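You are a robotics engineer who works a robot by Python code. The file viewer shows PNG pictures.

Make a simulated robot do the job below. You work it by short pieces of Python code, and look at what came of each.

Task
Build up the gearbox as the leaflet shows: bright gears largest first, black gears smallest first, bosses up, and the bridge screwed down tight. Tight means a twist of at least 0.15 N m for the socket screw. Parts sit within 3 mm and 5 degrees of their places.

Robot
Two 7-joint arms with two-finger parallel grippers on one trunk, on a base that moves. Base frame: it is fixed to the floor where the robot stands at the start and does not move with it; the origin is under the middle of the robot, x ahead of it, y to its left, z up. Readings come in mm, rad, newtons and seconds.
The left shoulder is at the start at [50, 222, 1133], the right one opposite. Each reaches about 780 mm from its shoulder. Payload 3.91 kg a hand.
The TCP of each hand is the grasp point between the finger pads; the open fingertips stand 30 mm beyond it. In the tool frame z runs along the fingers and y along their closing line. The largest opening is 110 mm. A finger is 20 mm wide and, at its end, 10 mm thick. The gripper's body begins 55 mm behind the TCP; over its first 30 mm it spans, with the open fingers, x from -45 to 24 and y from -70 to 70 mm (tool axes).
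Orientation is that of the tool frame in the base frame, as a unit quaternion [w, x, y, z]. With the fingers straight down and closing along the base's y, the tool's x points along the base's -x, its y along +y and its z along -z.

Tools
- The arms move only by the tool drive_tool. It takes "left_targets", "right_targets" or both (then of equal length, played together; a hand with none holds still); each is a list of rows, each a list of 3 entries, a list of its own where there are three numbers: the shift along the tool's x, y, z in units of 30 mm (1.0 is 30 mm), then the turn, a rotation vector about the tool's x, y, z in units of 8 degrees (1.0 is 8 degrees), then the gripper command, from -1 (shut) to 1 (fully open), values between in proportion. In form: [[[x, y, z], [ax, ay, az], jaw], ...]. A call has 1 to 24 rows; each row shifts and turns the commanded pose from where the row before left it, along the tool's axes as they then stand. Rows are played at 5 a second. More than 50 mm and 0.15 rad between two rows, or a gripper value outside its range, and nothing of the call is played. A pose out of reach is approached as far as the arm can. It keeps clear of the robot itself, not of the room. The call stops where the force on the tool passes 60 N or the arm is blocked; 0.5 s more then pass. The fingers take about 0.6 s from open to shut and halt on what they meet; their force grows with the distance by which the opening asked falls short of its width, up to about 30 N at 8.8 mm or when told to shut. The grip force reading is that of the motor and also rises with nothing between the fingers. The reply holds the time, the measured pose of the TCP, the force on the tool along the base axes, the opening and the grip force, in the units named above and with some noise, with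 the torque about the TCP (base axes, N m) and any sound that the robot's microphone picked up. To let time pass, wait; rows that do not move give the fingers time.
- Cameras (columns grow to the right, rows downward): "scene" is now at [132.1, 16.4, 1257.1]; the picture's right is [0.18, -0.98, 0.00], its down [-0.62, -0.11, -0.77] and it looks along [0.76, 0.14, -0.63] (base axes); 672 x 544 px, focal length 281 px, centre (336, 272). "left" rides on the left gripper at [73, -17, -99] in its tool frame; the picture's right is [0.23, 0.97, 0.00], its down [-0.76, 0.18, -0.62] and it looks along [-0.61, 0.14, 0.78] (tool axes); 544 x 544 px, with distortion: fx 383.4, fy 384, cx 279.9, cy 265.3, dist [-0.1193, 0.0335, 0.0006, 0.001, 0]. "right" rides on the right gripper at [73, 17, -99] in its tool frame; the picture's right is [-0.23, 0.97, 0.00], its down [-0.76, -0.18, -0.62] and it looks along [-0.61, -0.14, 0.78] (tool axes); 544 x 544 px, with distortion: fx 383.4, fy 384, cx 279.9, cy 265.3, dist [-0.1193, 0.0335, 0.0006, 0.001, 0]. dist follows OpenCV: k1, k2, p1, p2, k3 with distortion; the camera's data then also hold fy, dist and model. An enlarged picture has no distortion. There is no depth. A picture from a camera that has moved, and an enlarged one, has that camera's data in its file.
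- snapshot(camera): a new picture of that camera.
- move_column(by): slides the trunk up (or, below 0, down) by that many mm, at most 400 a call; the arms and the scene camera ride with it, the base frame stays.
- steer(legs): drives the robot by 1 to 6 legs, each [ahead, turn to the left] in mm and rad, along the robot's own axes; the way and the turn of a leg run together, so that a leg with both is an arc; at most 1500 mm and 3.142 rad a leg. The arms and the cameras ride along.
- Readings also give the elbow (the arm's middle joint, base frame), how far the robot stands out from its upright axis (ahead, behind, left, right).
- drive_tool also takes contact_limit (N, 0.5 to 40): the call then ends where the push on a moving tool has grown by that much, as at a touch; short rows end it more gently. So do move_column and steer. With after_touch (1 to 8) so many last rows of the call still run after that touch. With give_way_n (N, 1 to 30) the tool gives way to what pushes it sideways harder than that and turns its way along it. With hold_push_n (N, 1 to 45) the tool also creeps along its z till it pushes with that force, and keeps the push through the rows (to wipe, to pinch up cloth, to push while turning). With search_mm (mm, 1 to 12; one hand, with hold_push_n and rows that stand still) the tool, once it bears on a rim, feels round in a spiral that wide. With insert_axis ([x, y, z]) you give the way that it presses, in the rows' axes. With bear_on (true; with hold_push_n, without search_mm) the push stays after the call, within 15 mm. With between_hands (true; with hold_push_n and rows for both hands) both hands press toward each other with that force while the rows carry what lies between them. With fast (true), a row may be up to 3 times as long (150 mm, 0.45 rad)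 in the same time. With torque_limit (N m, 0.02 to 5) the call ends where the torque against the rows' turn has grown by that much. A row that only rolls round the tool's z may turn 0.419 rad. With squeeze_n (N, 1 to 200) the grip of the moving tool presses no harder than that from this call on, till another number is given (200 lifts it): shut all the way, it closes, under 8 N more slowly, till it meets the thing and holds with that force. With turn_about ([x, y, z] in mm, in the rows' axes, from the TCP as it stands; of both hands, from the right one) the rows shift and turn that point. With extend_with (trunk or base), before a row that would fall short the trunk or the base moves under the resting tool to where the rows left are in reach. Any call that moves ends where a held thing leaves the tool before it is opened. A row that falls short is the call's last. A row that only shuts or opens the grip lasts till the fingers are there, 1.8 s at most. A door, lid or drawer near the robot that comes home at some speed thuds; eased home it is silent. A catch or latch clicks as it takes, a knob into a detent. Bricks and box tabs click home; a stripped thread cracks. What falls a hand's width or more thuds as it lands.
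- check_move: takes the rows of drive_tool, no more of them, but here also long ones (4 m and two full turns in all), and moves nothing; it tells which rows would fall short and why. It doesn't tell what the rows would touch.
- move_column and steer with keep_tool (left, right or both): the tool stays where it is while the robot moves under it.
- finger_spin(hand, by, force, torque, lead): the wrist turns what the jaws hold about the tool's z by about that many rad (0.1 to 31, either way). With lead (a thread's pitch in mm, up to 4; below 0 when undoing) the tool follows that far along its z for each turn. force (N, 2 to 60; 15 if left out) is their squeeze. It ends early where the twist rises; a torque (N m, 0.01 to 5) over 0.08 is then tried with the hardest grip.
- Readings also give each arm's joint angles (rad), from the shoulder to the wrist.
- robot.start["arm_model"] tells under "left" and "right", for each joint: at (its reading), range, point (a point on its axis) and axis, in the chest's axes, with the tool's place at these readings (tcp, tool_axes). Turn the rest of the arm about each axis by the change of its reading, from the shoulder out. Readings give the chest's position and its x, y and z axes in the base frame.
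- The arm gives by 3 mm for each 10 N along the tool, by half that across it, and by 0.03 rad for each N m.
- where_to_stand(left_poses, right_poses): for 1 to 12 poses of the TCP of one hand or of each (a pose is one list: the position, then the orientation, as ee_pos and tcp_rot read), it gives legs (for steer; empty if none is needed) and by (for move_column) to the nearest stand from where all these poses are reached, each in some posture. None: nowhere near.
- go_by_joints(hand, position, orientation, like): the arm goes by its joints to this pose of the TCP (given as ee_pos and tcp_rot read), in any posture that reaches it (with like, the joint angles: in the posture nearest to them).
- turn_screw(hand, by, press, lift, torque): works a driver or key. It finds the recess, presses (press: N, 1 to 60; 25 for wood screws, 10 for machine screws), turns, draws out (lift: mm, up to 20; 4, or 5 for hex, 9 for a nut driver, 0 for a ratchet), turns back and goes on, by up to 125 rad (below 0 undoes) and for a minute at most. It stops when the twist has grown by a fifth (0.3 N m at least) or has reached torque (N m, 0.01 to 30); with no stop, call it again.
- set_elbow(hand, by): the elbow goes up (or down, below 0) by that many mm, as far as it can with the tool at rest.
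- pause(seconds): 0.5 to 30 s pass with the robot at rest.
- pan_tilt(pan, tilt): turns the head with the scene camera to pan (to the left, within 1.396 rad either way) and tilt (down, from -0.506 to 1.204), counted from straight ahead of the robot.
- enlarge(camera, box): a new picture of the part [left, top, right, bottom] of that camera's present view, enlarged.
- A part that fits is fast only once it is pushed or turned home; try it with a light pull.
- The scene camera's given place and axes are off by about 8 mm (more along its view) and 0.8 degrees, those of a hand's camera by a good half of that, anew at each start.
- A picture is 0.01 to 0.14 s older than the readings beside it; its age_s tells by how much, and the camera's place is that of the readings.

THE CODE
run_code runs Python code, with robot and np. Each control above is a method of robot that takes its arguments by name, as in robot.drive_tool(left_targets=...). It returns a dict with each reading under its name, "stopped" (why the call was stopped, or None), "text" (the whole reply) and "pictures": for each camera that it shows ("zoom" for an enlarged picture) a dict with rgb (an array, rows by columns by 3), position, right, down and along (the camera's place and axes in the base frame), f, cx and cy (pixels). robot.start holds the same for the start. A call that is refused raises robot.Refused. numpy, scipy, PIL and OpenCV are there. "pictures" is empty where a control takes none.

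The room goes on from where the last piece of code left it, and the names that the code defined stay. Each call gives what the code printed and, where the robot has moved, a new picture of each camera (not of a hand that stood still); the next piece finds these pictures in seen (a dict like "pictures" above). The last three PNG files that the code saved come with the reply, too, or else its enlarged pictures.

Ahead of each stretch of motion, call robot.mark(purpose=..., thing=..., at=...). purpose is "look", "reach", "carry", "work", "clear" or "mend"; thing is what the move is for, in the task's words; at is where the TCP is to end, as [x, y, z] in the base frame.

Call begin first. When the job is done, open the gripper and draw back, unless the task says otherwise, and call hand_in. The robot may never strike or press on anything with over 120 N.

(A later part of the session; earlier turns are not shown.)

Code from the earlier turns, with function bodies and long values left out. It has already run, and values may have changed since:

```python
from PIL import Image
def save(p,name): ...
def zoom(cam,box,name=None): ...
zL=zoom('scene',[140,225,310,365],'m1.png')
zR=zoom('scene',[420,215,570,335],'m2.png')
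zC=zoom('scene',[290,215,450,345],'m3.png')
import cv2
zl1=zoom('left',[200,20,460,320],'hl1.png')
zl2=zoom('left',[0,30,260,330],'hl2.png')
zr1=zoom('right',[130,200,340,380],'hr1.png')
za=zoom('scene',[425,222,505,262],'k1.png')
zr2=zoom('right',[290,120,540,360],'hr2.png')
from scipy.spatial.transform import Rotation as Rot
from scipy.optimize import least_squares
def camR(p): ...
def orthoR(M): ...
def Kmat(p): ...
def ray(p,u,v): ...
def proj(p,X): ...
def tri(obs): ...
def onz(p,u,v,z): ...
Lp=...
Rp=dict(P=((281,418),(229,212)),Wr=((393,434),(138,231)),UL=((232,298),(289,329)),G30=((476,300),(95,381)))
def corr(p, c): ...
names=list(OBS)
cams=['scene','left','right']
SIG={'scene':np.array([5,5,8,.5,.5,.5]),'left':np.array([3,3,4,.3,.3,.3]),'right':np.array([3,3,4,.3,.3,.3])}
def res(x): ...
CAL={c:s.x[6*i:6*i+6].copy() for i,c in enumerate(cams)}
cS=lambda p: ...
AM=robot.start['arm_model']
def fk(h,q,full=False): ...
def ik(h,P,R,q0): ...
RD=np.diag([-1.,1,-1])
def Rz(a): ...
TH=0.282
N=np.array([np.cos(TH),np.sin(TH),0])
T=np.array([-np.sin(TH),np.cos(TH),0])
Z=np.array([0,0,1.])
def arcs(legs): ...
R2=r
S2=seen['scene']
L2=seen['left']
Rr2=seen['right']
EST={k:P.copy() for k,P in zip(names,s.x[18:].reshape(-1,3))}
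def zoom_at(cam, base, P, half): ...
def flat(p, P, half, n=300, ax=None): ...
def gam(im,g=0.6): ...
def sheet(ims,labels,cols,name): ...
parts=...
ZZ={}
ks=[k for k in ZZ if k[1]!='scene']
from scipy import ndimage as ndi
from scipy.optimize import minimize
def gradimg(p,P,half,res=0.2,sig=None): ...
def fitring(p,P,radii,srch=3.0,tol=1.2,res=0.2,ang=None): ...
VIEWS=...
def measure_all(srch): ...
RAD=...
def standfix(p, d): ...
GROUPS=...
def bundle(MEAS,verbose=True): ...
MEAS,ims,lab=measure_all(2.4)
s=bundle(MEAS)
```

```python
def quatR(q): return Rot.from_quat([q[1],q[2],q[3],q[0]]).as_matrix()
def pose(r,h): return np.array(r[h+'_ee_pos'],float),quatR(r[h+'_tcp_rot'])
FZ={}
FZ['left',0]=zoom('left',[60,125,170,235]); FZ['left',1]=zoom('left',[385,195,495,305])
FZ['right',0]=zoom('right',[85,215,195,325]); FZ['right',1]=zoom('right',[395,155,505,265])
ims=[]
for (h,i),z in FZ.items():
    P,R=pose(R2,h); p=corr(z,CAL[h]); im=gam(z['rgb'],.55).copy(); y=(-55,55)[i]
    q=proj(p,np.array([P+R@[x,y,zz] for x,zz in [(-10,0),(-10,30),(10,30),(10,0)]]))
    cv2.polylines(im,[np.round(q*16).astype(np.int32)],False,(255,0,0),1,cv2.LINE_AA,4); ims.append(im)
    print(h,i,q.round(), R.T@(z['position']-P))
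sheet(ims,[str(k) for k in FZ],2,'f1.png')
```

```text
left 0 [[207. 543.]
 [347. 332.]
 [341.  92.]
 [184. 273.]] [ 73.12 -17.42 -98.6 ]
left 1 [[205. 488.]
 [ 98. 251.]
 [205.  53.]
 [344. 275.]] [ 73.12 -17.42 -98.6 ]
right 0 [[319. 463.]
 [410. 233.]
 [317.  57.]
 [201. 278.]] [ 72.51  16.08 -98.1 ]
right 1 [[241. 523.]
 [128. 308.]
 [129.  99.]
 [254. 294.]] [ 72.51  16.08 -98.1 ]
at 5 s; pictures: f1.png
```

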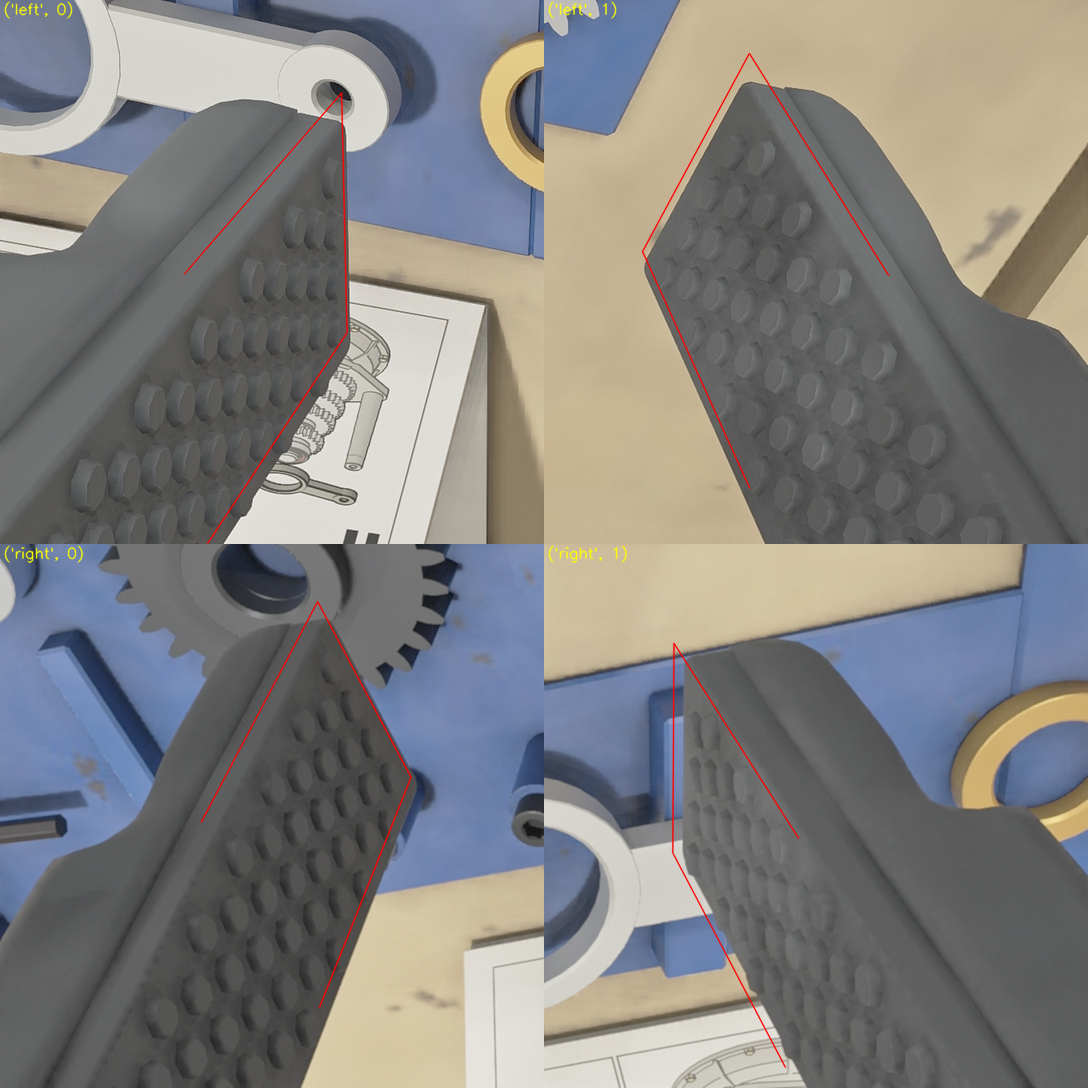

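```python
FING=[('left',0,1,(345,122)),('left',0,-1,(349,345)),('left',1,1,(202,80)),('left',1,-1,(100,268)),('right',0,1,(327,73)),('right',0,-1,(419,244)),('right',1,1,(141,111)),('right',1,-1,(140,324))]
MNT={'left':np.array([73,-17.2,-98.6]),'right':np.array([73,17.2,-98.6])}
MR={h:quatR(R2[h+'_tcp_rot']).T@orthoR(camR(seen[h])) for h in MNT}
for h in MR: print(MR[h].T.round(4).tolist(), (RD.T@orthoR(camR(robot.start['pictures'][h]))).T.round(4).tolist())
def in_tool(p,h):
    q=dict(p); q['position']=MNT[h].copy(); q['right'],q['down'],q['along']=MR[h].T; return q
def bundle(MEAS,verbose=True):
    nm=sorted({m[0] for m in MEAS}); shots=sorted({(m[1],m[3]) for m in MEAS},key=str)
    x0=np.r_[np.concatenate([CAL[c] for c in cams]),np.zeros(6*len(shots)),np.concatenate([EST[k] for k in nm]),9.5,.3,0]
    o=18+6*len(shots)
    def f(x):
        C={c:x[6*i:6*i+6] for i,c in enumerate(cams)}; D={sh:x[18+6*i:24+6*i] for i,sh in enumerate(shots)}; X=dict(zip(nm,x[o:-3].reshape(-1,3))); r=[]; cache={}
        for k,cam,z,st,uv,rr in MEAS:
            key=(cam,st)
            if key not in cache: cache[key]=standfix(corr(z,C[cam]),D[key])
            p={a:v for a,v in z.items() if a!='rgb'}; p.update({a:cache[key][a] for a in ('position','right','down','along')})
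            d=(X[k]-p['position'])@p['along']
            r+=list((proj(p,X[k])[0]-uv)*d/p['f']/(0.15+d/2500))
        a,b,c_=x[-3:]
        for h,i,sx,uv in FING:
            p=corr(in_tool(FZ[h,i],h),C[h]); r+=list((proj(p,[sx*a,(55+b)*(2*i-1),30-c_])[0]-uv)/2.5)
        r+=[(a-10)/1,(b-.3)/.5,c_/.5]
        for c in cams: r+=list(C[c]/SIG[c]/1.5)
        for sh in shots: r+=list(D[sh]/(np.array([.5,.5,.4,.05,.05,.05])*(2 if sh[1]==0 else 1)))
        for g in GROUPS:
            g=[k for k in g if k in X]
            if g: m=np.mean([X[k][2] for k in g]); r+=[(X[k][2]-m)/0.2 for k in g]
        return np.array(r)
    s=least_squares(f,x0,loss='soft_l1',f_scale=1.5,x_scale='jac',max_nfev=30)
    for i,c in enumerate(cams): CAL[c]=s.x[6*i:6*i+6].copy()
    for k,P in zip(nm,s.x[o:-3].reshape(-1,3)): EST[k]=P.copy()
    if verbose:
        print('cost',s.cost,'finger',s.x[-3:]); print(s.x[:18].reshape(3,6))
        for i,sh in enumerate(shots): print(sh,s.x[18+6*i:24+6*i])
        e=s.fun[:2*len(MEAS)].reshape(-1,2); print('bad',[(m[0],m[1],m[3],v.round(1)) for m,v in zip(MEAS,e) if np.linalg.norm(v)>2.5]); print('fing',s.fun[2*len(MEAS):2*len(MEAS)+16])
    return s
RAD=dict(G40=[22.7],G35=[22.7],G30=[22.7],G25=[22.7],K15=[16.7],K20=[19.7],K25=[19.7],K30=[19.7],P=[14.7],UL=[21.9],Us=[21.9],SL=[18.8],Ss=[15.8],Wl=[21.8],Wr=[18.8],BL=[22.4,17.7],Bs=[19.4,14.6],out=[11.4],inp=[8.4],stub=[5.5],postL=[10.9],postR=[10.9])
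EST['P']=tri([(corr(zR,CAL['scene']),281,418),(corr(zr1,CAL['right']),229,212)])[0]; EST['P']=onz(corr(zr1,CAL['right']),229,212,841)
EST['stub']=tri([(corr(zC,CAL['scene']),476,286),(corr(zl2,CAL['left']),20,211),(corr(zr2,CAL['right']),131,327)])[0]
def measure_all(srch):
    out=[];ims=[];lab=[]
    for k,cam,z,st in VIEWS:
        p=corr(z,CAL[cam]); C,rr,vis=fitring(p,EST[k],RAD[k],srch=srch,tol=.4)
        out.append((k,cam,z,st,proj(p,C)[0],rr)); ims.append(vis); lab.append(f'{k} {cam[0]}{st}')
    return out,ims,lab
MEAS,ims,lab=measure_all(2.4); s=bundle(MEAS,False)
MEAS,ims,lab=measure_all(1.6); s=bundle(MEAS)
for k in parts: print(k,EST[k],np.mean([m[5] for m in MEAS if m[0]==k],0))
```

```text
[[0.2276, 0.9738, -0.0009], [-0.7612, 0.1773, -0.6238], [-0.6072, 0.1427, 0.7816]] [[0.2284, 0.9736, 0.0008], [-0.7602, 0.1788, -0.6246], [-0.6082, 0.1421, 0.7809]]
[[-0.2266, 0.974, 0.0016], [-0.761, -0.176, -0.6245], [-0.6079, -0.1427, 0.7811]] [[-0.228, 0.9737, 0.001], [-0.7615, -0.1777, -0.6234], [-0.6068, -0.1429, 0.7819]]
cost 30.831462218441565 finger [9.77 0.42 0.04]
[[  8.34  -6.85 -10.98   1.18   0.59   0.11]
 [ -0.35   2.03   5.72  -0.14   0.15   0.07]
 [ -0.63  -5.51  -7.6   -0.39  -0.52  -0.5 ]]
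('left', 0) [ 0.01  0.77 -0.33  0.08  0.05  0.  ]
('left', 1) [ 0.21 -0.14 -0.01 -0.01 -0.02  0.  ]
('right', 0) [ 0.57 -0.41  0.47 -0.04 -0.1   0.03]
('right', 1) [-0.34  0.08  0.   -0.    0.01 -0.01]
('scene', 0) [-0.63 -0.44  0.18  0.02  0.01  0.01]
('scene', 1) [ 0.12  0.09 -0.06 -0.01 -0.01 -0.  ]
bad [('P', 'scene', 1, array([-4.4, -0.8])), ('P', 'scene', 0, array([ 3.1, -3. ])), ('P', 'right', 0, array([-1.2, -2.8]))]
fing [-0.05 -1.3   0.15  1.47  0.32 -0.31 -0.42  0.36  0.33  0.29 -0.41 -0.31  0.22  1.78 -0.23 -2.51]
G40 [673.   470.7  842.61] [22.96]
G35 [568.06 332.01 842.63] [22.78]
G30 [ 707.79 -354.68  842.61] [22.92]
G25 [737.8  339.47 842.61] [22.88]
K15 [597.05 239.43 842.59] [16.9]
K20 [556.42 446.01 842.61] [20.03]
K25 [430.11 371.59 842.63] [19.97]
K30 [ 826.83 -186.82  842.61] [20.04]
P [ 603.64 -235.64  832.53] [15.2]
UL [ 694.15 -229.79  836.51] [21.82]
Us [471.   262.59 836.53] [21.79]
SL [511.73 195.74 836.5 ] [19.01]
Ss [ 836.35 -269.66  836.5 ] [16.09]
Wl [775.62 244.92 830.7 ] [22.1]
Wr [ 609.03 -289.39  830.7 ] [19.08]
BL [ 817.38 -335.54  834.89] [22.36 17.63]
Bs [653.13 268.47 834.89] [19.35 14.68]
out [ 603.19   46.16 1005.96] [11.48]
inp [ 625.73  -28.58 1005.99] [8.51]
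stub [592.1  -59.1  891.03] [5.95]
postL [578.02 128.52 989.46] [10.93]
postR [646.9  -98.73 989.44] [11.02]
at 5 s; pictures: none, as the robot has not moved
```

```python
def ringprof(p,C,r,n=720):
    th=np.arange(n)*2*np.pi/n
    X=np.array(C)+np.c_[r*np.cos(th),r*np.sin(th),0*th]
    uv=proj(p,X).astype(np.float32)
    v=cv2.remap(p['rgb'],uv[None,:,0].copy(),uv[None,:,1].copy(),cv2.INTER_LINEAR)[0].astype(float)
    return th,v
for k,cam,r_ in [('G40','left',57.5),('G35','scene',50),('G30','scene',45),('G25','left',36),('K15','scene',21.5),('K20','scene',28),('K25','scene',36),('K30','scene',42),('P','scene',24)]:
    p=corr(ZZ[k,cam],CAL[cam]); best=[]
    C0=EST[k] if k!='P' else onz(corr(zr1,CAL['right']),229,212,841)
    for dz in np.arange(4,14,.5):
        for rr in np.arange(r_-4,r_+4,.5):
            th,v=ringprof(p,C0-[0,0,dz],rr); F=np.abs(np.fft.rfft(np.log(v+12),axis=0)).sum(1)/720; F[:11]=0
            best.append((F.max(),F.argmax(),dz,rr))
    print(k,np.array(sorted(best)[-1]))
# side profiles
def side(p,C,half,z0,z1,res=.2):
    d=np.array(C)-p['position']; d[2]=0; d/=np.linalg.norm(d); e=np.array([d[1],-d[0],0])
    a,b=np.meshgrid(np.arange(-half,half,res),np.arange(z1,z0,-res))
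    X=np.array([C[0],C[1],0])+a[...,None]*e+b[...,None]*Z
    uv=proj(p,X.reshape(-1,3)).reshape(*a.shape,2).astype(np.float32)
    im=gam(cv2.remap(p['rgb'],uv[...,0],uv[...,1],cv2.INTER_CUBIC)).copy()
    for z in np.arange(np.ceil(z0/5)*5,z1,5):
        y=int((z1-z)/res); cv2.line(im,(0,y),(12,y),(255,0,0),1); c=im.shape[1]//2; cv2.line(im,(c-4,y),(c+4,y),(255,0,0),1); cv2.putText(im,str(int(z)),(14,y+4),0,.35,(255,0,0),1)
    return im
def front(p,C,r):
    d=np.array(C)-p['position']; d[2]=0; d/=np.linalg.norm(d); return np.array(C)-r*d
ims=[];lab=[]
for k,zz,r_ in [('G35',zL,23),('G25',zL,23),('Ss',za,16),('SL',zL,19),('UL',zR,28),('Wl',zL,22),('Wr',zR,19),('BL',zR,26),('Bs',zL,21),('Us',zL,28)]:
    zz=ZZ[k,'scene']; p=corr(zz,CAL['scene']); ims.append(side(p,front(p,EST[k],r_),25,810,850,.17)); lab.append(k)
sheet(ims,lab,5,'f1.png')
```

```text
G40 [ 0.71 38.    9.   57.5 ]
G35 [ 0.81 33.    8.   47.  ]
G30 [ 1.1 29.   8.  41. ]
G25 [ 1.03 24.    9.   35.5 ]
K15 [ 0.53 14.    7.5  20.  ]
K20 [ 0.39 18.    9.5  27.  ]
K25 [ 0.67 22.    9.5  33.  ]
K30 [ 0.65 27.    9.5  40.5 ]
P [ 0.87 16.    4.5  23.  ]
at 5 s; pictures: f1.png
```

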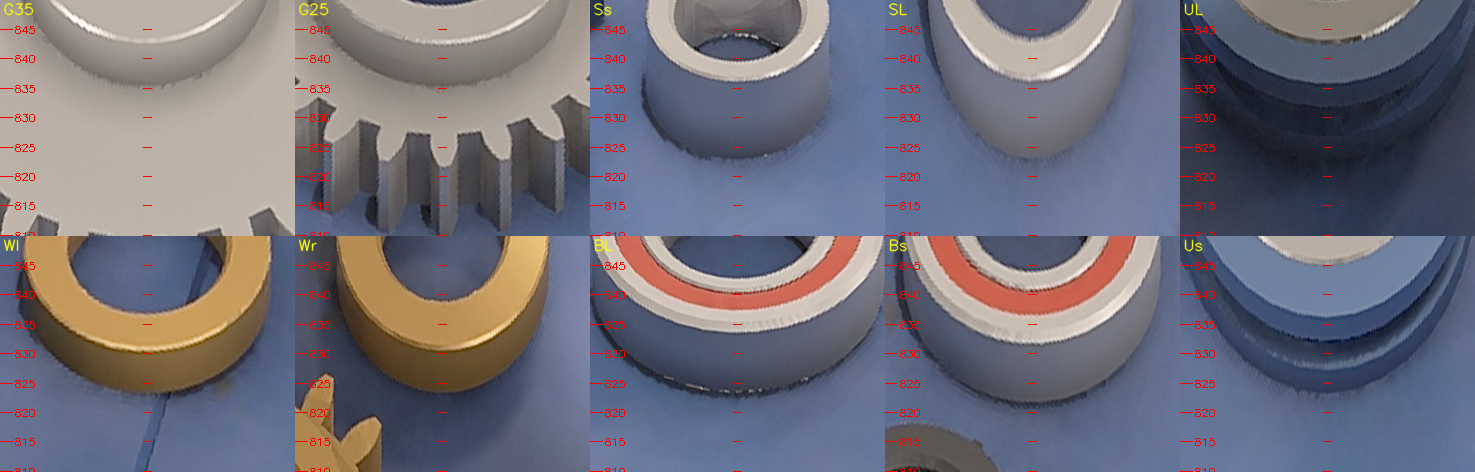

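```python
NT=dict(G40=38,G35=33,G30=29,G25=24,K15=14,K20=18,K25=22,K30=27,P=16)
ZM=822.7
def toothpts(nt,m=3.,thin=0.,ra=None):
    rp=m*nt/2; rb=rp*np.cos(np.radians(20)); ra=ra or rp+m
    inv=lambda a:np.tan(a)-a
    rs=np.linspace(rp-2.6,ra-.4,5)
    ha=(np.pi*m/2-thin)/(2*rp)+inv(np.radians(20))-inv(np.arccos(np.clip(rb/rs,0,1)))
    return rs,ha
def outline(nt,ph,m=3.,thin=0.,ra=None):
    rs,ha=toothpts(nt,m,thin,ra); a=ph+np.arange(nt)*2*np.pi/nt; P=[];Nn=[]
    for sg in (-1,1):
        t=a[:,None]+sg*ha[None]; xy=np.stack([rs*np.cos(t),rs*np.sin(t)],-1)
        d=np.gradient(xy,axis=1); n=np.stack([-d[...,1],d[...,0]],-1)*sg; n/=np.linalg.norm(n,axis=-1,keepdims=True)
        P.append(xy.reshape(-1,2)); Nn.append(n.reshape(-1,2))
    r_=ra or m*nt/2+m
    for _ in range(2): P.append(np.c_[r_*np.cos(a),r_*np.sin(a)]); Nn.append(np.c_[np.cos(a),np.sin(a)])
    return np.vstack(P),np.vstack(Nn)
def fitgear(p,C,nt,srch=1.5,free=False,thin=.8,dra=0.,sector=None,out=360):
    # C: centre on the plane of the teeth's top. Returns centre, phase (base angle of a tooth)
    res=.2; half=1.5*nt+3+srch+3; im,gx,gy,n=gradimg(p,C,half,res); c0=(n-1)/2
    Bm=np.array([-T[:2],-N[:2]])
    def pts(cx,cy,ph,th_,dr):
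        P,Nn=outline(nt,ph,3.,th_,1.5*nt+3+dr)
        w=np.ones(len(P)) if sector is None else (np.cos(np.arctan2(P[:,1],P[:,0])-sector[0])>np.cos(sector[1]))*1.
        return c0+((P+[cx,cy])@Bm.T)/res,Nn@Bm.T,w
    def sc(cx,cy,ph,th_=thin,dr=dra):
        q,nn,w=pts(cx,cy,ph,th_,dr); x=q[None,:,0].astype(np.float32); y=q[None,:,1].astype(np.float32)
        a=cv2.remap(gx,x,y,cv2.INTER_LINEAR)[0]; b=cv2.remap(gy,x,y,cv2.INTER_LINEAR)[0]
        g=-(a*nn[:,:1]+b*nn[:,1:]); g=g[:,0]*.6+g[:,1]*.4
        return (np.sign(g)*np.sqrt(np.abs(g))*w).sum()/w.sum() if pol else (np.sqrt(np.linalg.norm(a*nn[:,:1]+b*nn[:,1:],axis=1))*w).sum()/w.sum()
    pol=False; pit=2*np.pi/nt; g=np.arange(-srch,srch+.01,.5)
    best=max((sc(x,y,ph),x,y,ph) for x in g for y in g for ph in np.arange(14)*pit/14)
    v0=np.r_[best[1:3],best[3]*nt,thin,dra] if free else np.r_[best[1:3],best[3]*nt]
    o=minimize(lambda v:-sc(v[0],v[1],v[2]/nt,*v[3:]),v0,method='Nelder-Mead',options=dict(xatol=.01,fatol=1e-5,initial_simplex=v0+np.vstack([np.zeros(len(v0)),.25*np.eye(len(v0))])))
    v=o.x; vis=gam(np.clip(im,0,255)); k=out/n; vis=cv2.resize(vis,(out,out),interpolation=cv2.INTER_AREA)
    q,_,w=pts(v[0],v[1],v[2]/nt,*(v[3:] if free else (thin,dra)))
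    for a in q[w>0]: cv2.circle(vis,tuple(np.round(((a+.5)*k-.5)*16).astype(int).tolist()),10,(0,255,0),-1,cv2.LINE_AA,4)
    return np.array(C)+[v[0],v[1],0],(v[2]/nt)%pit,v[3:],vis,-o.fun
EST['P']=onz(corr(ZZ['P','scene'],CAL['scene']),*proj(corr(ZZ['P','scene'],CAL['scene']),np.array([598.5,-230,841]))[0],841)
ims=[];lab=[];PH={}
for k,cam in [('G40','left'),('G35','scene'),('G30','scene'),('G25','left'),('K15','scene'),('K20','scene'),('K25','scene'),('K30','scene'),('P','scene')]:
    C,ph,ex,vis,sc_=fitgear(corr(ZZ[k,cam],CAL[cam]),np.r_[EST[k][:2],835.0],NT[k],srch=4 if k=='P' else 1.5,free=True)
    PH[k]=ph; print(k,C,C[:2]-EST[k][:2],round(np.degrees(ph),2),ex,round(sc_,3)); ims.append(vis); lab.append(k)
for z_,cam in ((zr1,'right'),(zR,'scene')):
    C,ph,ex,vis,sc_=fitgear(corr(z_,CAL[cam]),np.r_[EST['P'][:2],835.0],16,srch=5,free=True); print('P',cam,C,np.degrees(ph),ex); ims.append(vis); lab.append('P '+cam)
sheet(ims,lab,4,'f1.png')
```

```text
G40 [672.77 471.01 835.  ] [-0.24  0.3 ] 2.57 [ 0.79 -0.27] 0.645
G35 [567.98 332.17 835.  ] [-0.08  0.16] 6.74 [ 0.82 -0.3 ] 0.757
G30 [ 707.79 -354.57  835.  ] [0.   0.11] 7.2 [ 0.79 -0.26] 0.822
G25 [737.44 339.7  835.  ] [-0.36  0.22] 14.29 [ 0.78 -0.35] 0.786
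K15 [596.95 239.46 835.  ] [-0.09  0.03] 19.35 [ 0.89 -0.42] 0.415
K20 [556.9  444.54 835.  ] [ 0.48 -1.48] 9.79 [0.84 0.13] 0.319
K25 [431.53 370.7  835.  ] [ 1.42 -0.88] 12.82 [ 0.86 -0.29] 0.365
K30 [ 827.92 -187.77  835.  ] [ 1.1  -0.95] 7.62 [ 0.88 -0.37] 0.305
P [ 597.64 -231.67  835.  ] [-0.86 -1.67] 16.82 [ 0.77 -0.33] 0.835
P right [ 595.57 -230.61  835.  ] 16.635175448832022 [-0.   -0.23]
P scene [ 598.54 -231.49  835.  ] 16.822840843620394 [ 0.58 -0.22]
at 5 s; pictures: f1.png
```

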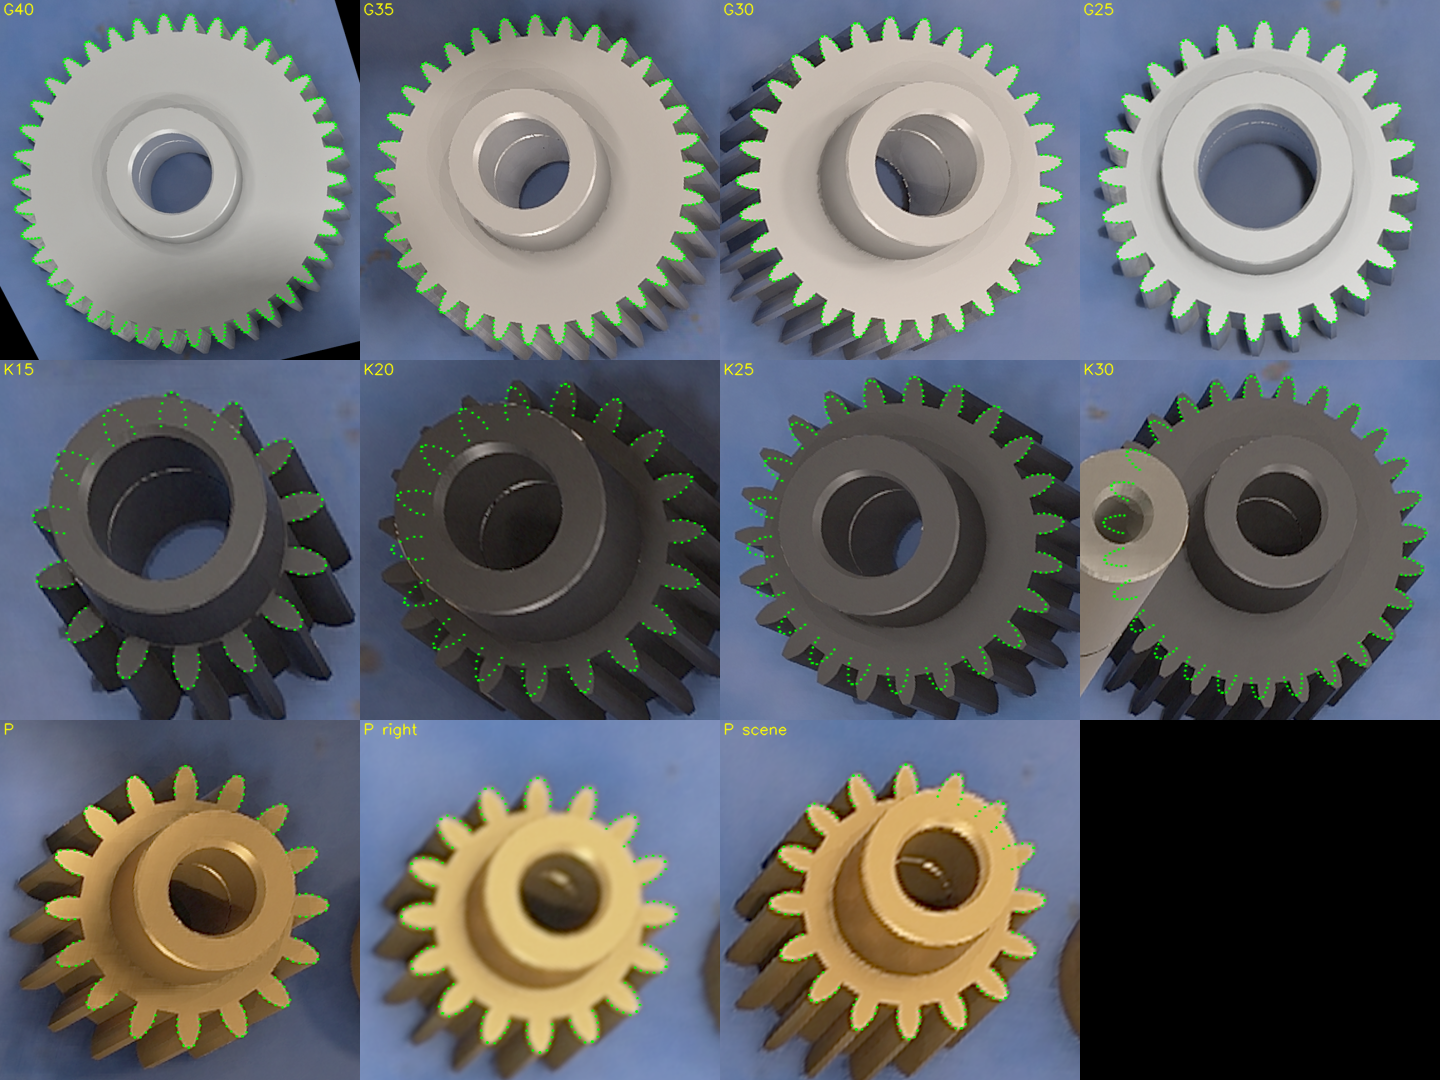

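```python
ims=[];lab=[]
NT.update(K20=19,K25=23,K30=28)
for k,cam in [('K20','scene'),('K25','scene'),('K30','scene')]:
    C,ph,ex,vis,sc_=fitgear(corr(ZZ[k,cam],CAL[cam]),np.r_[EST[k][:2],835.0],NT[k],free=True)
    PH[k]=ph; print(k,C,C[:2]-EST[k][:2],round(np.degrees(ph),2),ex,round(sc_,3)); ims.append(vis); lab.append(k)
sheet(ims,lab,3,'f1.png')
EST['P']=np.array([597.6,-231.6,842.6])
C,rr,vis=fitring(corr(ZZ['P','scene'],CAL['scene']),EST['P'],[14.7],srch=2,tol=.6); print('P boss',C,rr)
from scipy.spatial.transform import Slerp
def Ry(a): return Rot.from_rotvec([0,a,0]).as_matrix()
def ori(yaw,tilt=0.): return Rz(yaw)@Ry(-np.radians(tilt))@RD
def jawv(w): return float(np.clip(w/55.-1,-1,1))
def sample(way,step=46.,astep=.135,blend=40.,n=None,ease=True):
    # way: [(P,R,jaw),...] beginning with the present pose -> list of poses, one for each row
    P=np.array([w[0] for w in way],float); Rs=Rot.from_matrix([w[1] for w in way]); J=np.array([w[2] for w in way],float)
    seg=np.linalg.norm(np.diff(P,axis=0),axis=1); ang=(Rs[:-1].inv()*Rs[1:]).magnitude()
    cost=np.maximum(np.maximum(seg/step,ang/astep),1e-3); S=np.r_[0,np.cumsum(cost)]
    t=np.linspace(0,S[-1],801); D=np.c_[[np.interp(t,S,P[:,i]) for i in range(3)]].T
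    for i in range(1,len(way)-1):
        b=blend[i-1] if np.ndim(blend) else blend
        if b<=0 or min(seg[i-1],seg[i])<1e-6: continue
        f0=min(.5,b/seg[i-1]); f1=min(.5,b/seg[i]); t0=S[i]-f0*cost[i-1]; t1=S[i]+f1*cost[i]
        A=P[i]+(P[i-1]-P[i])*f0; B=P[i]+(P[i+1]-P[i])*f1; m=(t>t0)&(t<t1); u=((t[m]-t0)/(t1-t0))[:,None]
        D[m]=(1-u)**2*A+2*u*(1-u)*P[i]+u*u*B
    sl=Slerp(S,Rs); k=n or max(1,int(np.ceil(S[-1])))
    while True:
        v=np.ones(k)
        if ease and k>=3: v[0]=.55; v[-1]=.4
        if ease and k>=6: v[0]=.45; v[1]=.85; v[-2]=.75; v[-1]=.3
        tt=np.clip(np.cumsum(v)/v.sum()*S[-1],0,S[-1]); Q=np.c_[[np.interp(tt,t,D[:,i]) for i in range(3)]].T; RR=sl(tt)
        dq=np.linalg.norm(np.diff(np.vstack([P[:1],Q]),axis=0),axis=1).max(); Ra=Rot.concatenate([Rs[0],RR]); da=(Ra[:-1].inv()*Ra[1:]).magnitude().max()
        if dq<=min(49.5,step*1.07) and da<=min(.148,astep*1.09): break
        k+=1
    return [(Q[i],RR[i].as_matrix(),float(np.interp(tt[i],S,J))) for i in range(k)]
def torows(P,R,poses):
    rows=[]
    for Q,Rq,j in poses:
        rows.append([[float(v) for v in R.T@(Q-P)/30],[float(v) for v in np.degrees(Rot.from_matrix(R.T@Rq).as_rotvec())/8],float(np.clip(j,-1,1))]); P,R=Q,Rq
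    return rows
LAST=R2; JAW={'left':1.,'right':1.}; LOG=[]; CMD={}
def cur(h): P,R=pose(LAST,h); return P,R,JAW[h]
def plan(ways,**kw):
    ps={h:sample([cur(h)]+w,**kw) for h,w in ways.items()}; n=max(len(p) for p in ps.values())
    while any(len(p)!=n for p in ps.values()):
        ps={h:sample([cur(h)]+w,**{**kw,'n':n}) for h,w in ways.items()}; n=max(len(p) for p in ps.values())
    return ps
def check(ps):
    return robot.check_move(**{h+'_targets':torows(*cur(h)[:2],p) for h,p in ps.items()})['text']
def play(ps,quiet=False,**kw):
    global LAST
    r=robot.drive_tool(**{h+'_targets':torows(*cur(h)[:2],p) for h,p in ps.items()},**kw)
    LAST=r
    for h,p in ps.items():
        JAW[h]=p[-1][2]; P,R=pose(r,h); CMD[h]=p[-1]
        LOG.append((h,p[-1],{k:v for k,v in r.items() if k!='pictures'},{c:{a:v for a,v in q.items() if a!='rgb'} for c,q in r['pictures'].items()}))
        if not quiet: print(h,len(p),'rows t',r['time_s'],'pos',P,'err',P-p[-1][0],'rot err deg',np.degrees(Rot.from_matrix(R@p[-1][1].T).as_rotvec()),'F',r[h+'_contact_force'],'M',r[h+'_torque'],'w',r[h+'_gripper_width'],r[h+'_grip_force'],'elbow',r[h+'_elbow'])
    if r['stopped']: print('STOPPED',r['stopped'])
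    extra=[l for l in r['text'].split('\n') if not any(l.startswith(a) for a in ('time_s','left_','right_','trunk travel','robot x','stands out','chest ','head pan'))]
    if extra: print(extra)
    return r
def mark(p,thing,at): robot.mark(purpose=p,thing=thing,at=[float(v) for v in at])
def tcp_for(pt,R,tip): return np.array(pt,float)-R@np.array(tip,float)
APEX=[10,0,30]
Ra=ori(TH+.2,46); Pa=tcp_for([*EST['G40'][:2],836+42],Ra,APEX)
Rb=ori(TH+.55,22); Pb=tcp_for([*EST['P'][:2],836+70],Rb,APEX)
Pr0=cur('right')[0]
ps=plan({'left':[(Pa+[-25,-15,70],ori(TH+.2,40),jawv(72)),(Pa,Ra,jawv(68))],'right':[(np.array([610,-215,1090.]),ori(TH+.3,10),jawv(80)),(Pb,Rb,jawv(50))]},blend=80)
print(len(ps['left'])); print(check(ps))
```

```text
K20 [556.32 446.13 835.  ] [-0.09  0.11] 5.6 [ 0.88 -0.42] 0.484
K25 [430.11 371.69 835.  ] [0.   0.11] 10.74 [ 0.9  -0.37] 0.628
K30 [ 826.6  -186.76  835.  ] [-0.23  0.06] 6.02 [ 0.98 -0.35] 0.405
P boss [ 597.63 -231.61  842.6 ] [14.95]
10
right hand would fall short: row 7, 8, 9, 10 (row 7: joint 4 at its end (1 is at the shoulder); short by 8.0 mm and 0.017 rad; the last pose is in reach with the trunk moved by 100.0 mm; with extend_with the robot looks for a place from which the rows are in reach)
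at 5 s; pictures: scene, f1.png
```

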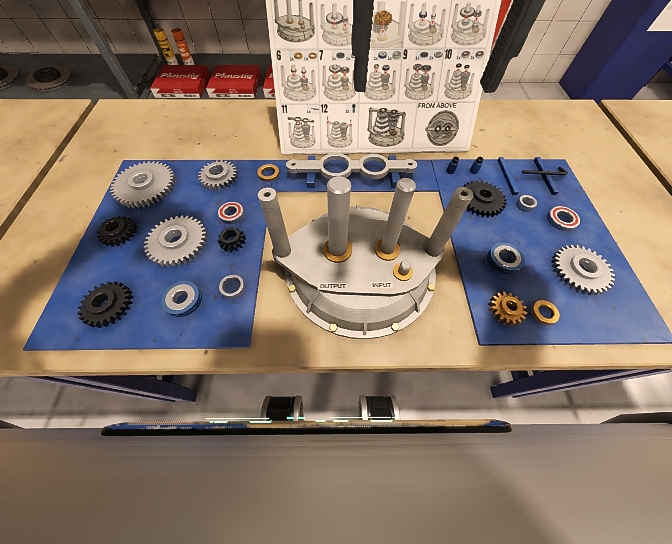

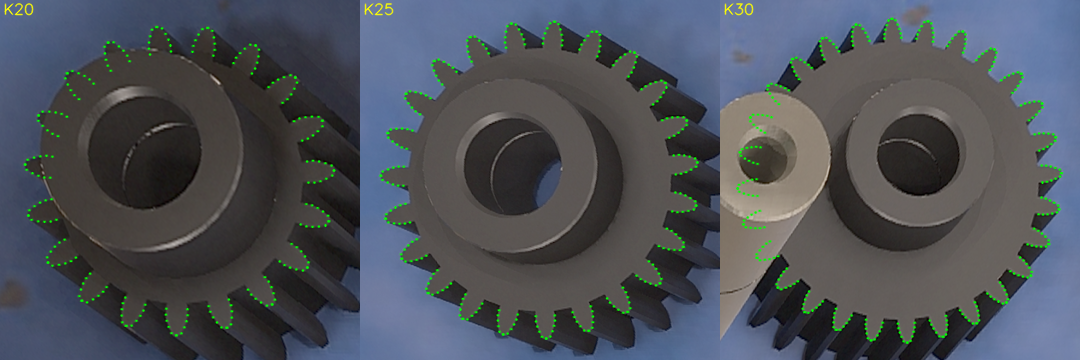

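```python
OUT=EST['out'].copy(); INP=EST['inp'].copy(); STUB=EST['stub'].copy()
d=(INP-OUT)[:2]; YL=np.arctan2(d[1],d[0])+np.pi/2; print('line yaw',YL,np.linalg.norm(d), np.arctan2(*(EST['postR']-EST['postL'])[[1,0]])+np.pi/2, np.linalg.norm(EST['postR']-EST['postL']), np.linalg.norm((STUB-INP)[:2]))
def chk(h,way,dz=0):
    P,R,j=cur(h); rows=torows(P,R,[(np.array(a)-[0,0,dz],b,0) for a,b in way]); return robot.check_move(**{h+'_targets':rows})['text']
def ap(xy,z,yaw,tilt): R=ori(yaw,tilt); return (tcp_for([xy[0],xy[1],z],R,APEX),R)
for dz in (0,70):
    print('trunk',dz)
    print(' G40',chk('left',[ap(EST['G40'],880,TH+.2,46),ap(EST['G40'],836,TH+.2,46),ap([660,300],1040,TH+.1,46),ap(OUT,1035,YL,46),ap(OUT,887,YL,46)],dz))
    print(' K15',chk('left',[ap(EST['G40'],880,TH+.2,46),ap(EST['K15'],836,TH,46),ap([620,200],1035,TH,46),ap(INP,1035,YL,46),ap(INP,887,YL,46)],dz))
    print(' P',chk('right',[ap([620,-200],1000,TH+.2,10),ap(EST['P'],880,TH+.3,22),ap(EST['P'],836,TH+.3,22),ap([615,-170],915,TH+.1,22),ap(STUB,915,YL,22),ap(STUB,887,YL,22)],dz))
    print(' UL',chk('right',[ap([680,-200],1000,TH+.2,20),ap(EST['UL'],826,TH+.1,46),ap([730,-200],1020,TH,46),ap([690,-70],1025,TH,46),ap(OUT,1025,YL,46),ap(OUT,897,YL,46)],dz))
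    print(' Ss',chk('right',[ap([780,-200],1000,TH,20),ap(EST['Ss'],826,TH,46),ap([730,-170],1020,TH,46),ap(INP,1025,YL,46),ap(INP,897,YL,46)],dz))
    print(' far',chk('right',[ap([780,-100],1000,TH,0),ap([820,84],836,TH,0),ap([820,84],1000,TH,0),ap([915,-168],850,TH,0)],dz),chk('left',[ap(EST['Wl'],824,TH,0)],dz))
```

```text
line yaw 0.2928657468657314 78.06148082163183 0.2942689246103063 237.46500480686066 45.406040240467476
trunk 0
 G40 every row is in reach
 K15 every row is in reach
 P right hand would fall short: row 2, 3, 4, 5, 6 (row 2: joint 4 at its end (1 is at the shoulder); short by 93.0 mm and 0.175 rad; another posture of the arm reaches the last pose; with extend_with the robot looks for a place from which the rows are in reach)
 UL right hand would fall short: row 3, 4, 5, 6 (row 3: joint 4 at its end (1 is at the shoulder); short by 138.0 mm and 0.07 rad; another posture of the arm reaches the last pose; with extend_with the robot looks for a place from which the rows are in reach)
 Ss right hand would fall short: row 4, 5 (row 4: joint 4 at its end (1 is at the shoulder); short by 163.0 mm and 0.0 rad; the last pose is in reach with the trunk moved by 50.0 mm; with extend_with the robot looks for a place from which the rows are in reach)
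 far every row is in reach every row is in reach
trunk 70
 G40 every row is in reach
 K15 left hand would fall short: row 2, 3 (row 2: joint 5 at its end (1 is at the shoulder); short by 148.0 mm and 0.122 rad; another posture of the arm reaches the last pose; with extend_with the robot looks for a place from which the rows are in reach)
 P right hand would fall short: row 2, 3, 4, 5, 6 (row 2: joint 4 at its end (1 is at the shoulder); short by 103.0 mm and 0.192 rad; another posture of the arm reaches the last pose; with extend_with the robot looks for a place from which the rows are in reach)
 UL right hand would fall short: row 4, 5, 6 (row 4: joint 4 at its end (1 is at the shoulder); short by 134.0 mm and 0.0 rad; another posture of the arm reaches the last pose; with extend_with the robot looks for a place from which the rows are in reach)
 Ss right hand would fall short: row 4, 5 (row 4: joint 4 at its end (1 is at the shoulder); short by 173.0 mm and 0.0 rad; another posture of the arm reaches the last pose; with extend_with the robot looks for a place from which the rows are in reach)
 far every row is in reach every row is in reach
at 5 s; pictures: scene
```

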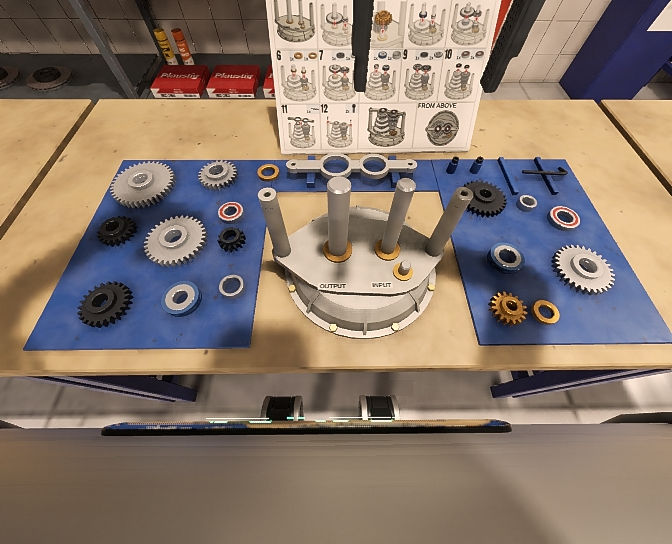

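```python
CH=np.array(R2['chest position']); CA=np.array(R2['chest axes']).T
def wd(h,P,R): return np.linalg.norm(CA.T@(P-R@[0,0,190]-CH)-np.array(AM[h]['point'][1]))
print([round(wd('right',p[0],p[1])) for p in ps['right']])
def ap(xy,z,yaw,tilt,x=10): R=ori(yaw,tilt); return (tcp_for([xy[0],xy[1],z],R,[x,0,30]),R)
for yw in (.5,.8,1.0):
  for dz in (0,50,100):
    way=[ap([690,-220],1030,TH+.2,0,4),ap([625,-225],905,TH+yw*.8,8,4),ap(EST['P'],870,TH+yw,18,4),ap(EST['P'],837.5,TH+yw,18,4),ap(EST['P'],880,TH+yw,18,4),ap([612,-170],915,TH+.3,18,4),ap([607,-110],915,YL,18,4),ap(STUB,915,YL,18,4),ap(STUB,888,YL,18,4)]
    print(yw,dz,[round(wd('right',a-[0,0,dz],b)) for a,b in way],chk('right',way,dz)[:150])
```

```text
[391, 360, 325, 294, 267, 239, 214, 195, 189, 189]
0.5 0 [348, 238, 196, 207, 194, 195, 211, 231, 233] right hand would fall short: row 3, 4, 5, 6, 7, 8, 9 (row 3: joint 4 at its end (1 is at the shoulder); short by 31.0 mm and 0.122 rad; another postur
0.5 50 [335, 245, 215, 232, 211, 203, 218, 238, 246] right hand would fall short: row 3, 5, 6, 7, 8, 9 (row 3: joint 4 at its end (1 is at the shoulder); short by 9.0 mm and 0.035 rad; another posture of
0.5 100 [328, 262, 243, 265, 237, 223, 237, 254, 267] every row is in reach
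0.8 0 [348, 243, 213, 224, 211, 195, 211, 231, 233] right hand would fall short: row 3, 5, 6, 7, 8, 9 (row 3: joint 4 at its end (1 is at the shoulder); short by 12.0 mm and 0.052 rad; another posture o
0.8 50 [335, 250, 231, 247, 227, 203, 218, 238, 246] right hand would fall short: row 6, 7, 8, 9 (row 6: joint 4 at its end (1 is at the shoulder); short by 60.0 mm and 0.401 rad; another posture of the 
0.8 100 [328, 266, 257, 277, 251, 223, 237, 254, 267] every row is in reach
1.0 0 [348, 246, 226, 235, 224, 195, 211, 231, 233] right hand would fall short: row 6, 7, 8, 9 (row 6: joint 4 at its end (1 is at the shoulder); short by 66.0 mm and 0.628 rad; another posture of the 
1.0 50 [335, 253, 242, 258, 238, 203, 218, 238, 246] right hand would fall short: row 6, 7, 8, 9 (row 6: joint 4 at its end (1 is at the shoulder); short by 44.0 mm and 0.419 rad; another posture of the 
1.0 100 [328, 269, 267, 287, 262, 223, 237, 254, 267] every row is in reach
at 5 s; pictures: scene
```

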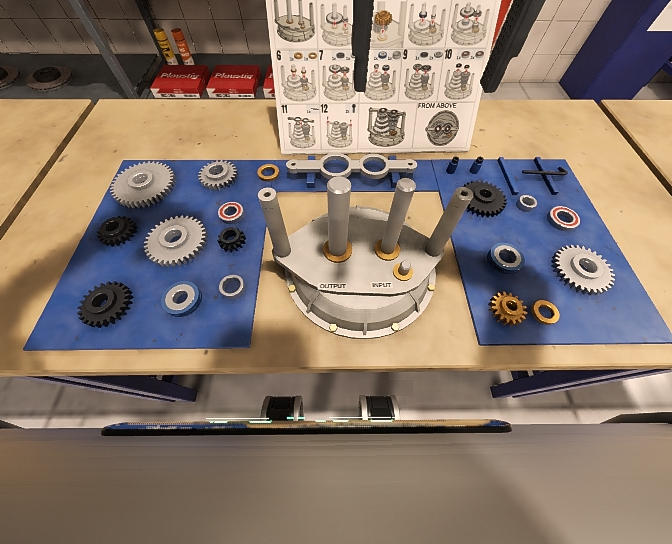

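```python
dz=100
G=EST['G40']
w1=[ap(G,880,TH+.2,46),ap(G,836,TH+.2,46),ap(G,900,TH+.2,46),ap([660,300],1040,TH+.1,46),ap(OUT,1035,YL,46),ap(OUT,887,YL,46)]
print('G40',[round(wd('left',a-[0,0,dz],b)) for a,b in w1],chk('left',w1,dz))
for yw in (-.5,-.25,0,.25,.5):
    w2=[ap(G,880,TH+.2,46),ap(OUT,1035,YL,46),ap([630,220],1030,TH,46),ap(EST['K15'],880,TH+yw,46),ap(EST['K15'],836,TH+yw,46),ap(EST['K15'],880,TH+yw,46),ap([645,230],1035,TH,46),ap(INP,1035,YL,46),ap(INP,887,YL,46)]
    print('K15',yw,[round(wd('left',a-[0,0,dz],b)) for a,b in w2],chk('left',w2,dz)[:200])
print(' far',chk('right',[ap([780,-100],1000,TH,0),ap([820,84],836,TH,0),ap([820,84],1000,TH,0),ap([915,-168],850,TH,0)],dz),chk('left',[ap(EST['Wl'],824,TH,0)],dz))
```

```text
G40 [414, 437, 405, 286, 287, 340] every row is in reach
K15 -0.5 [414, 287, 248, 297, 327, 297, 261, 355, 399] every row is in reach
K15 -0.25 [414, 287, 248, 285, 317, 285, 261, 355, 399] left hand would fall short: row 4, 5, 6, 7 (row 4: joint 5 at its end (1 is at the shoulder); short by 67.0 mm and 0.122 rad; another posture of the arm reaches the last pose; with extend_with the rob
K15 0 [414, 287, 248, 286, 317, 286, 261, 355, 399] left hand would fall short: row 4, 5, 6 (row 4: joint 3, 5 at its end (1 is at the shoulder); short by 40.0 mm and 0.0 rad; another posture of the arm reaches the last pose; with extend_with the robot
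K15 0.25 [414, 287, 248, 298, 328, 298, 261, 355, 399] every row is in reach
K15 0.5 [414, 287, 248, 319, 348, 319, 261, 355, 399] every row is in reach
 far right hand would fall short: row 2 (row 2: the arm is stretched; short by 8.0 mm and 0.0 rad; another posture of the arm reaches the last pose; with extend_with the robot looks for a place from which the rows are in reach) every row is in reach
at 5 s; pictures: scene
```

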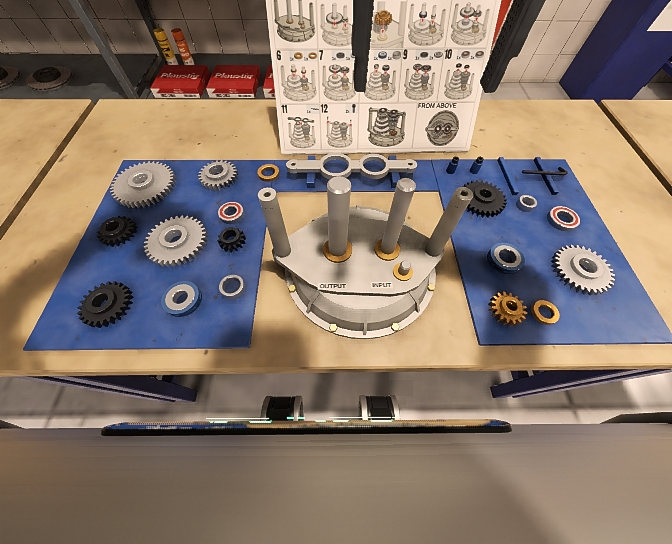

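```python
Pa,Ra=ap(EST['G40'],836+40,TH+.2,46)
Pb,Rb=ap([690,-225],1020,TH+.25,0,4)
ps=plan({'left':[(Pa+[-20,-12,70],ori(TH+.2,40),jawv(72)),(Pa,Ra,jawv(66))],'right':[(np.array([680,-170,1105.]),ori(TH+.15,0),1.),(Pb,Rb,jawv(90))]},blend=80)
t=check(ps); print(t)
if 'every row' in t:
    mark('reach','largest bright gear',Pa)
    r=play(ps)
    print(r['chest position'],r['left_joint angles'],r['right_joint angles'])
```

```text
every row is in reach
left 10 rows t 8.1 pos [660.2 462.9 904.7] err [ 0.16 -1.02  0.67] rot err deg [-0.03 -0.    0.3 ] F [0.5, 0.8, 0.2] M [0.05, -0.01, 0.0] w 66.0 0.1 elbow [281.2, 484.1, 1130.9]
right 10 rows t 8.1 pos [ 693.2 -224.9 1050. ] err [-0.25 -1.93  0.  ] rot err deg [ 0.14 -0.08 -0.1 ] F [0.5, 0.0, -0.1] M [0.02, 0.01, -0.01] w 89.8 0.0 elbow [555.7, -467.7, 1166.2]
["left joints allow a turn about the tool's z of: [1.396, -5.061]", "right joints allow a turn about the tool's z of: [2.443, -3.491]"]
[255.4, -39.3, 1135.5] [1.607, 1.216, -1.95, 1.869, -2.489, 0.84, -1.831] [1.822, 1.222, -1.492, 2.03, 1.791, -1.808, 0.595]
at 8 s; pictures: scene, right, left
```

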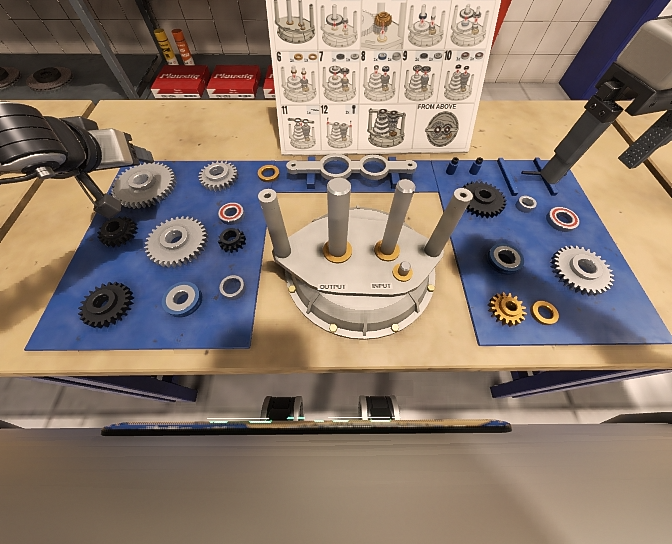

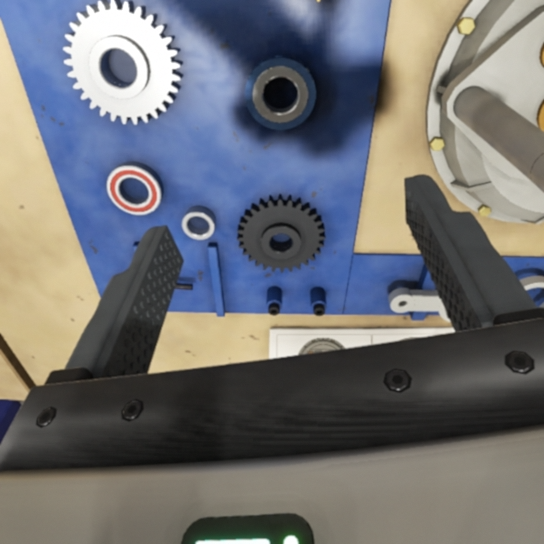

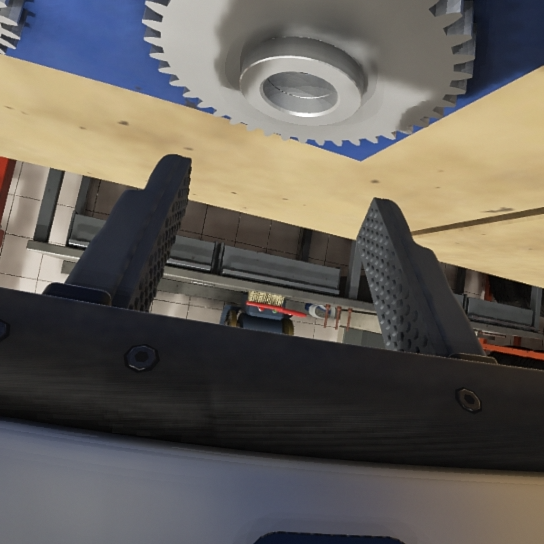

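```python
for h in ('left','right'):
    P,R=pose(LAST,h); p=seen[h]; print(h,R.T@(p['position']-P), np.degrees(Rot.from_matrix(orthoR(camR(p))@(R@MR[h]).T).as_rotvec()))
zg=zoom('left',[130,0,490,170]); p=corr(zg,CAL['left'])
for z_ in (841.6,842.6,843.6):
    C,rr,vis=fitring(p,np.r_[EST['G40'][:2],z_],[22.7],srch=6,tol=.8); print(z_,C,rr)
Cg,ph,ex,vis2,sc_=fitgear(p,np.r_[EST['G40'][:2],835],38,srch=3); print(Cg,np.degrees(ph),sc_)
def drawc(im,p,C,r,col=(0,255,0),n=48):
    th=np.linspace(0,2*np.pi,n,endpoint=False); q=proj(p,np.array(C)+np.c_[r*np.cos(th),r*np.sin(th),0*th])
    for a in q: cv2.circle(im,tuple(np.round(a*16).astype(int).tolist()),14,col,-1,cv2.LINE_AA,4)
im=gam(zg['rgb'],.8).copy(); drawc(im,p,EST['G40'],23); drawc(im,p,EST['G40']-[0,0,7.6],23,(255,0,0)); drawc(im,p,EST['G40']-[0,0,7.6],59.7,(255,0,0),200)
Image.fromarray(im).resize((1088,1088)).crop((0,0,1088,700)).save('f1.png')
zs=zoom('scene',[0,100,180,245]); im=gam(zs['rgb'],.7).copy(); P,R=pose(LAST,'left'); p=corr(zs,CAL['scene'])
for y in (-70,70):
    q=proj(p,np.array([P+R@[x,y,z_] for x,z_ in [(-45,-55),(24,-55),(24,-85),(-45,-85)]])); cv2.polylines(im,[q.round().astype(np.int32)],True,(255,0,0),1)
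Image.fromarray(im).save('f2.png')
```

```text
left [ 73.42 -15.91 -96.72] [-0.06 -0.02 -0.16]
right [ 72.24  16.89 -97.85] [0.13 0.11 0.01]
841.6 [675.77 472.17 841.6 ] [23.21]
842.6 [674.37 471.21 842.6 ] [22.91]
843.6 [672.96 470.26 843.6 ] [22.61]
[674.41 471.18 835.  ] 2.538935110243847 0.32764537078425565
at 8 s; pictures: f1.png, f2.png
```

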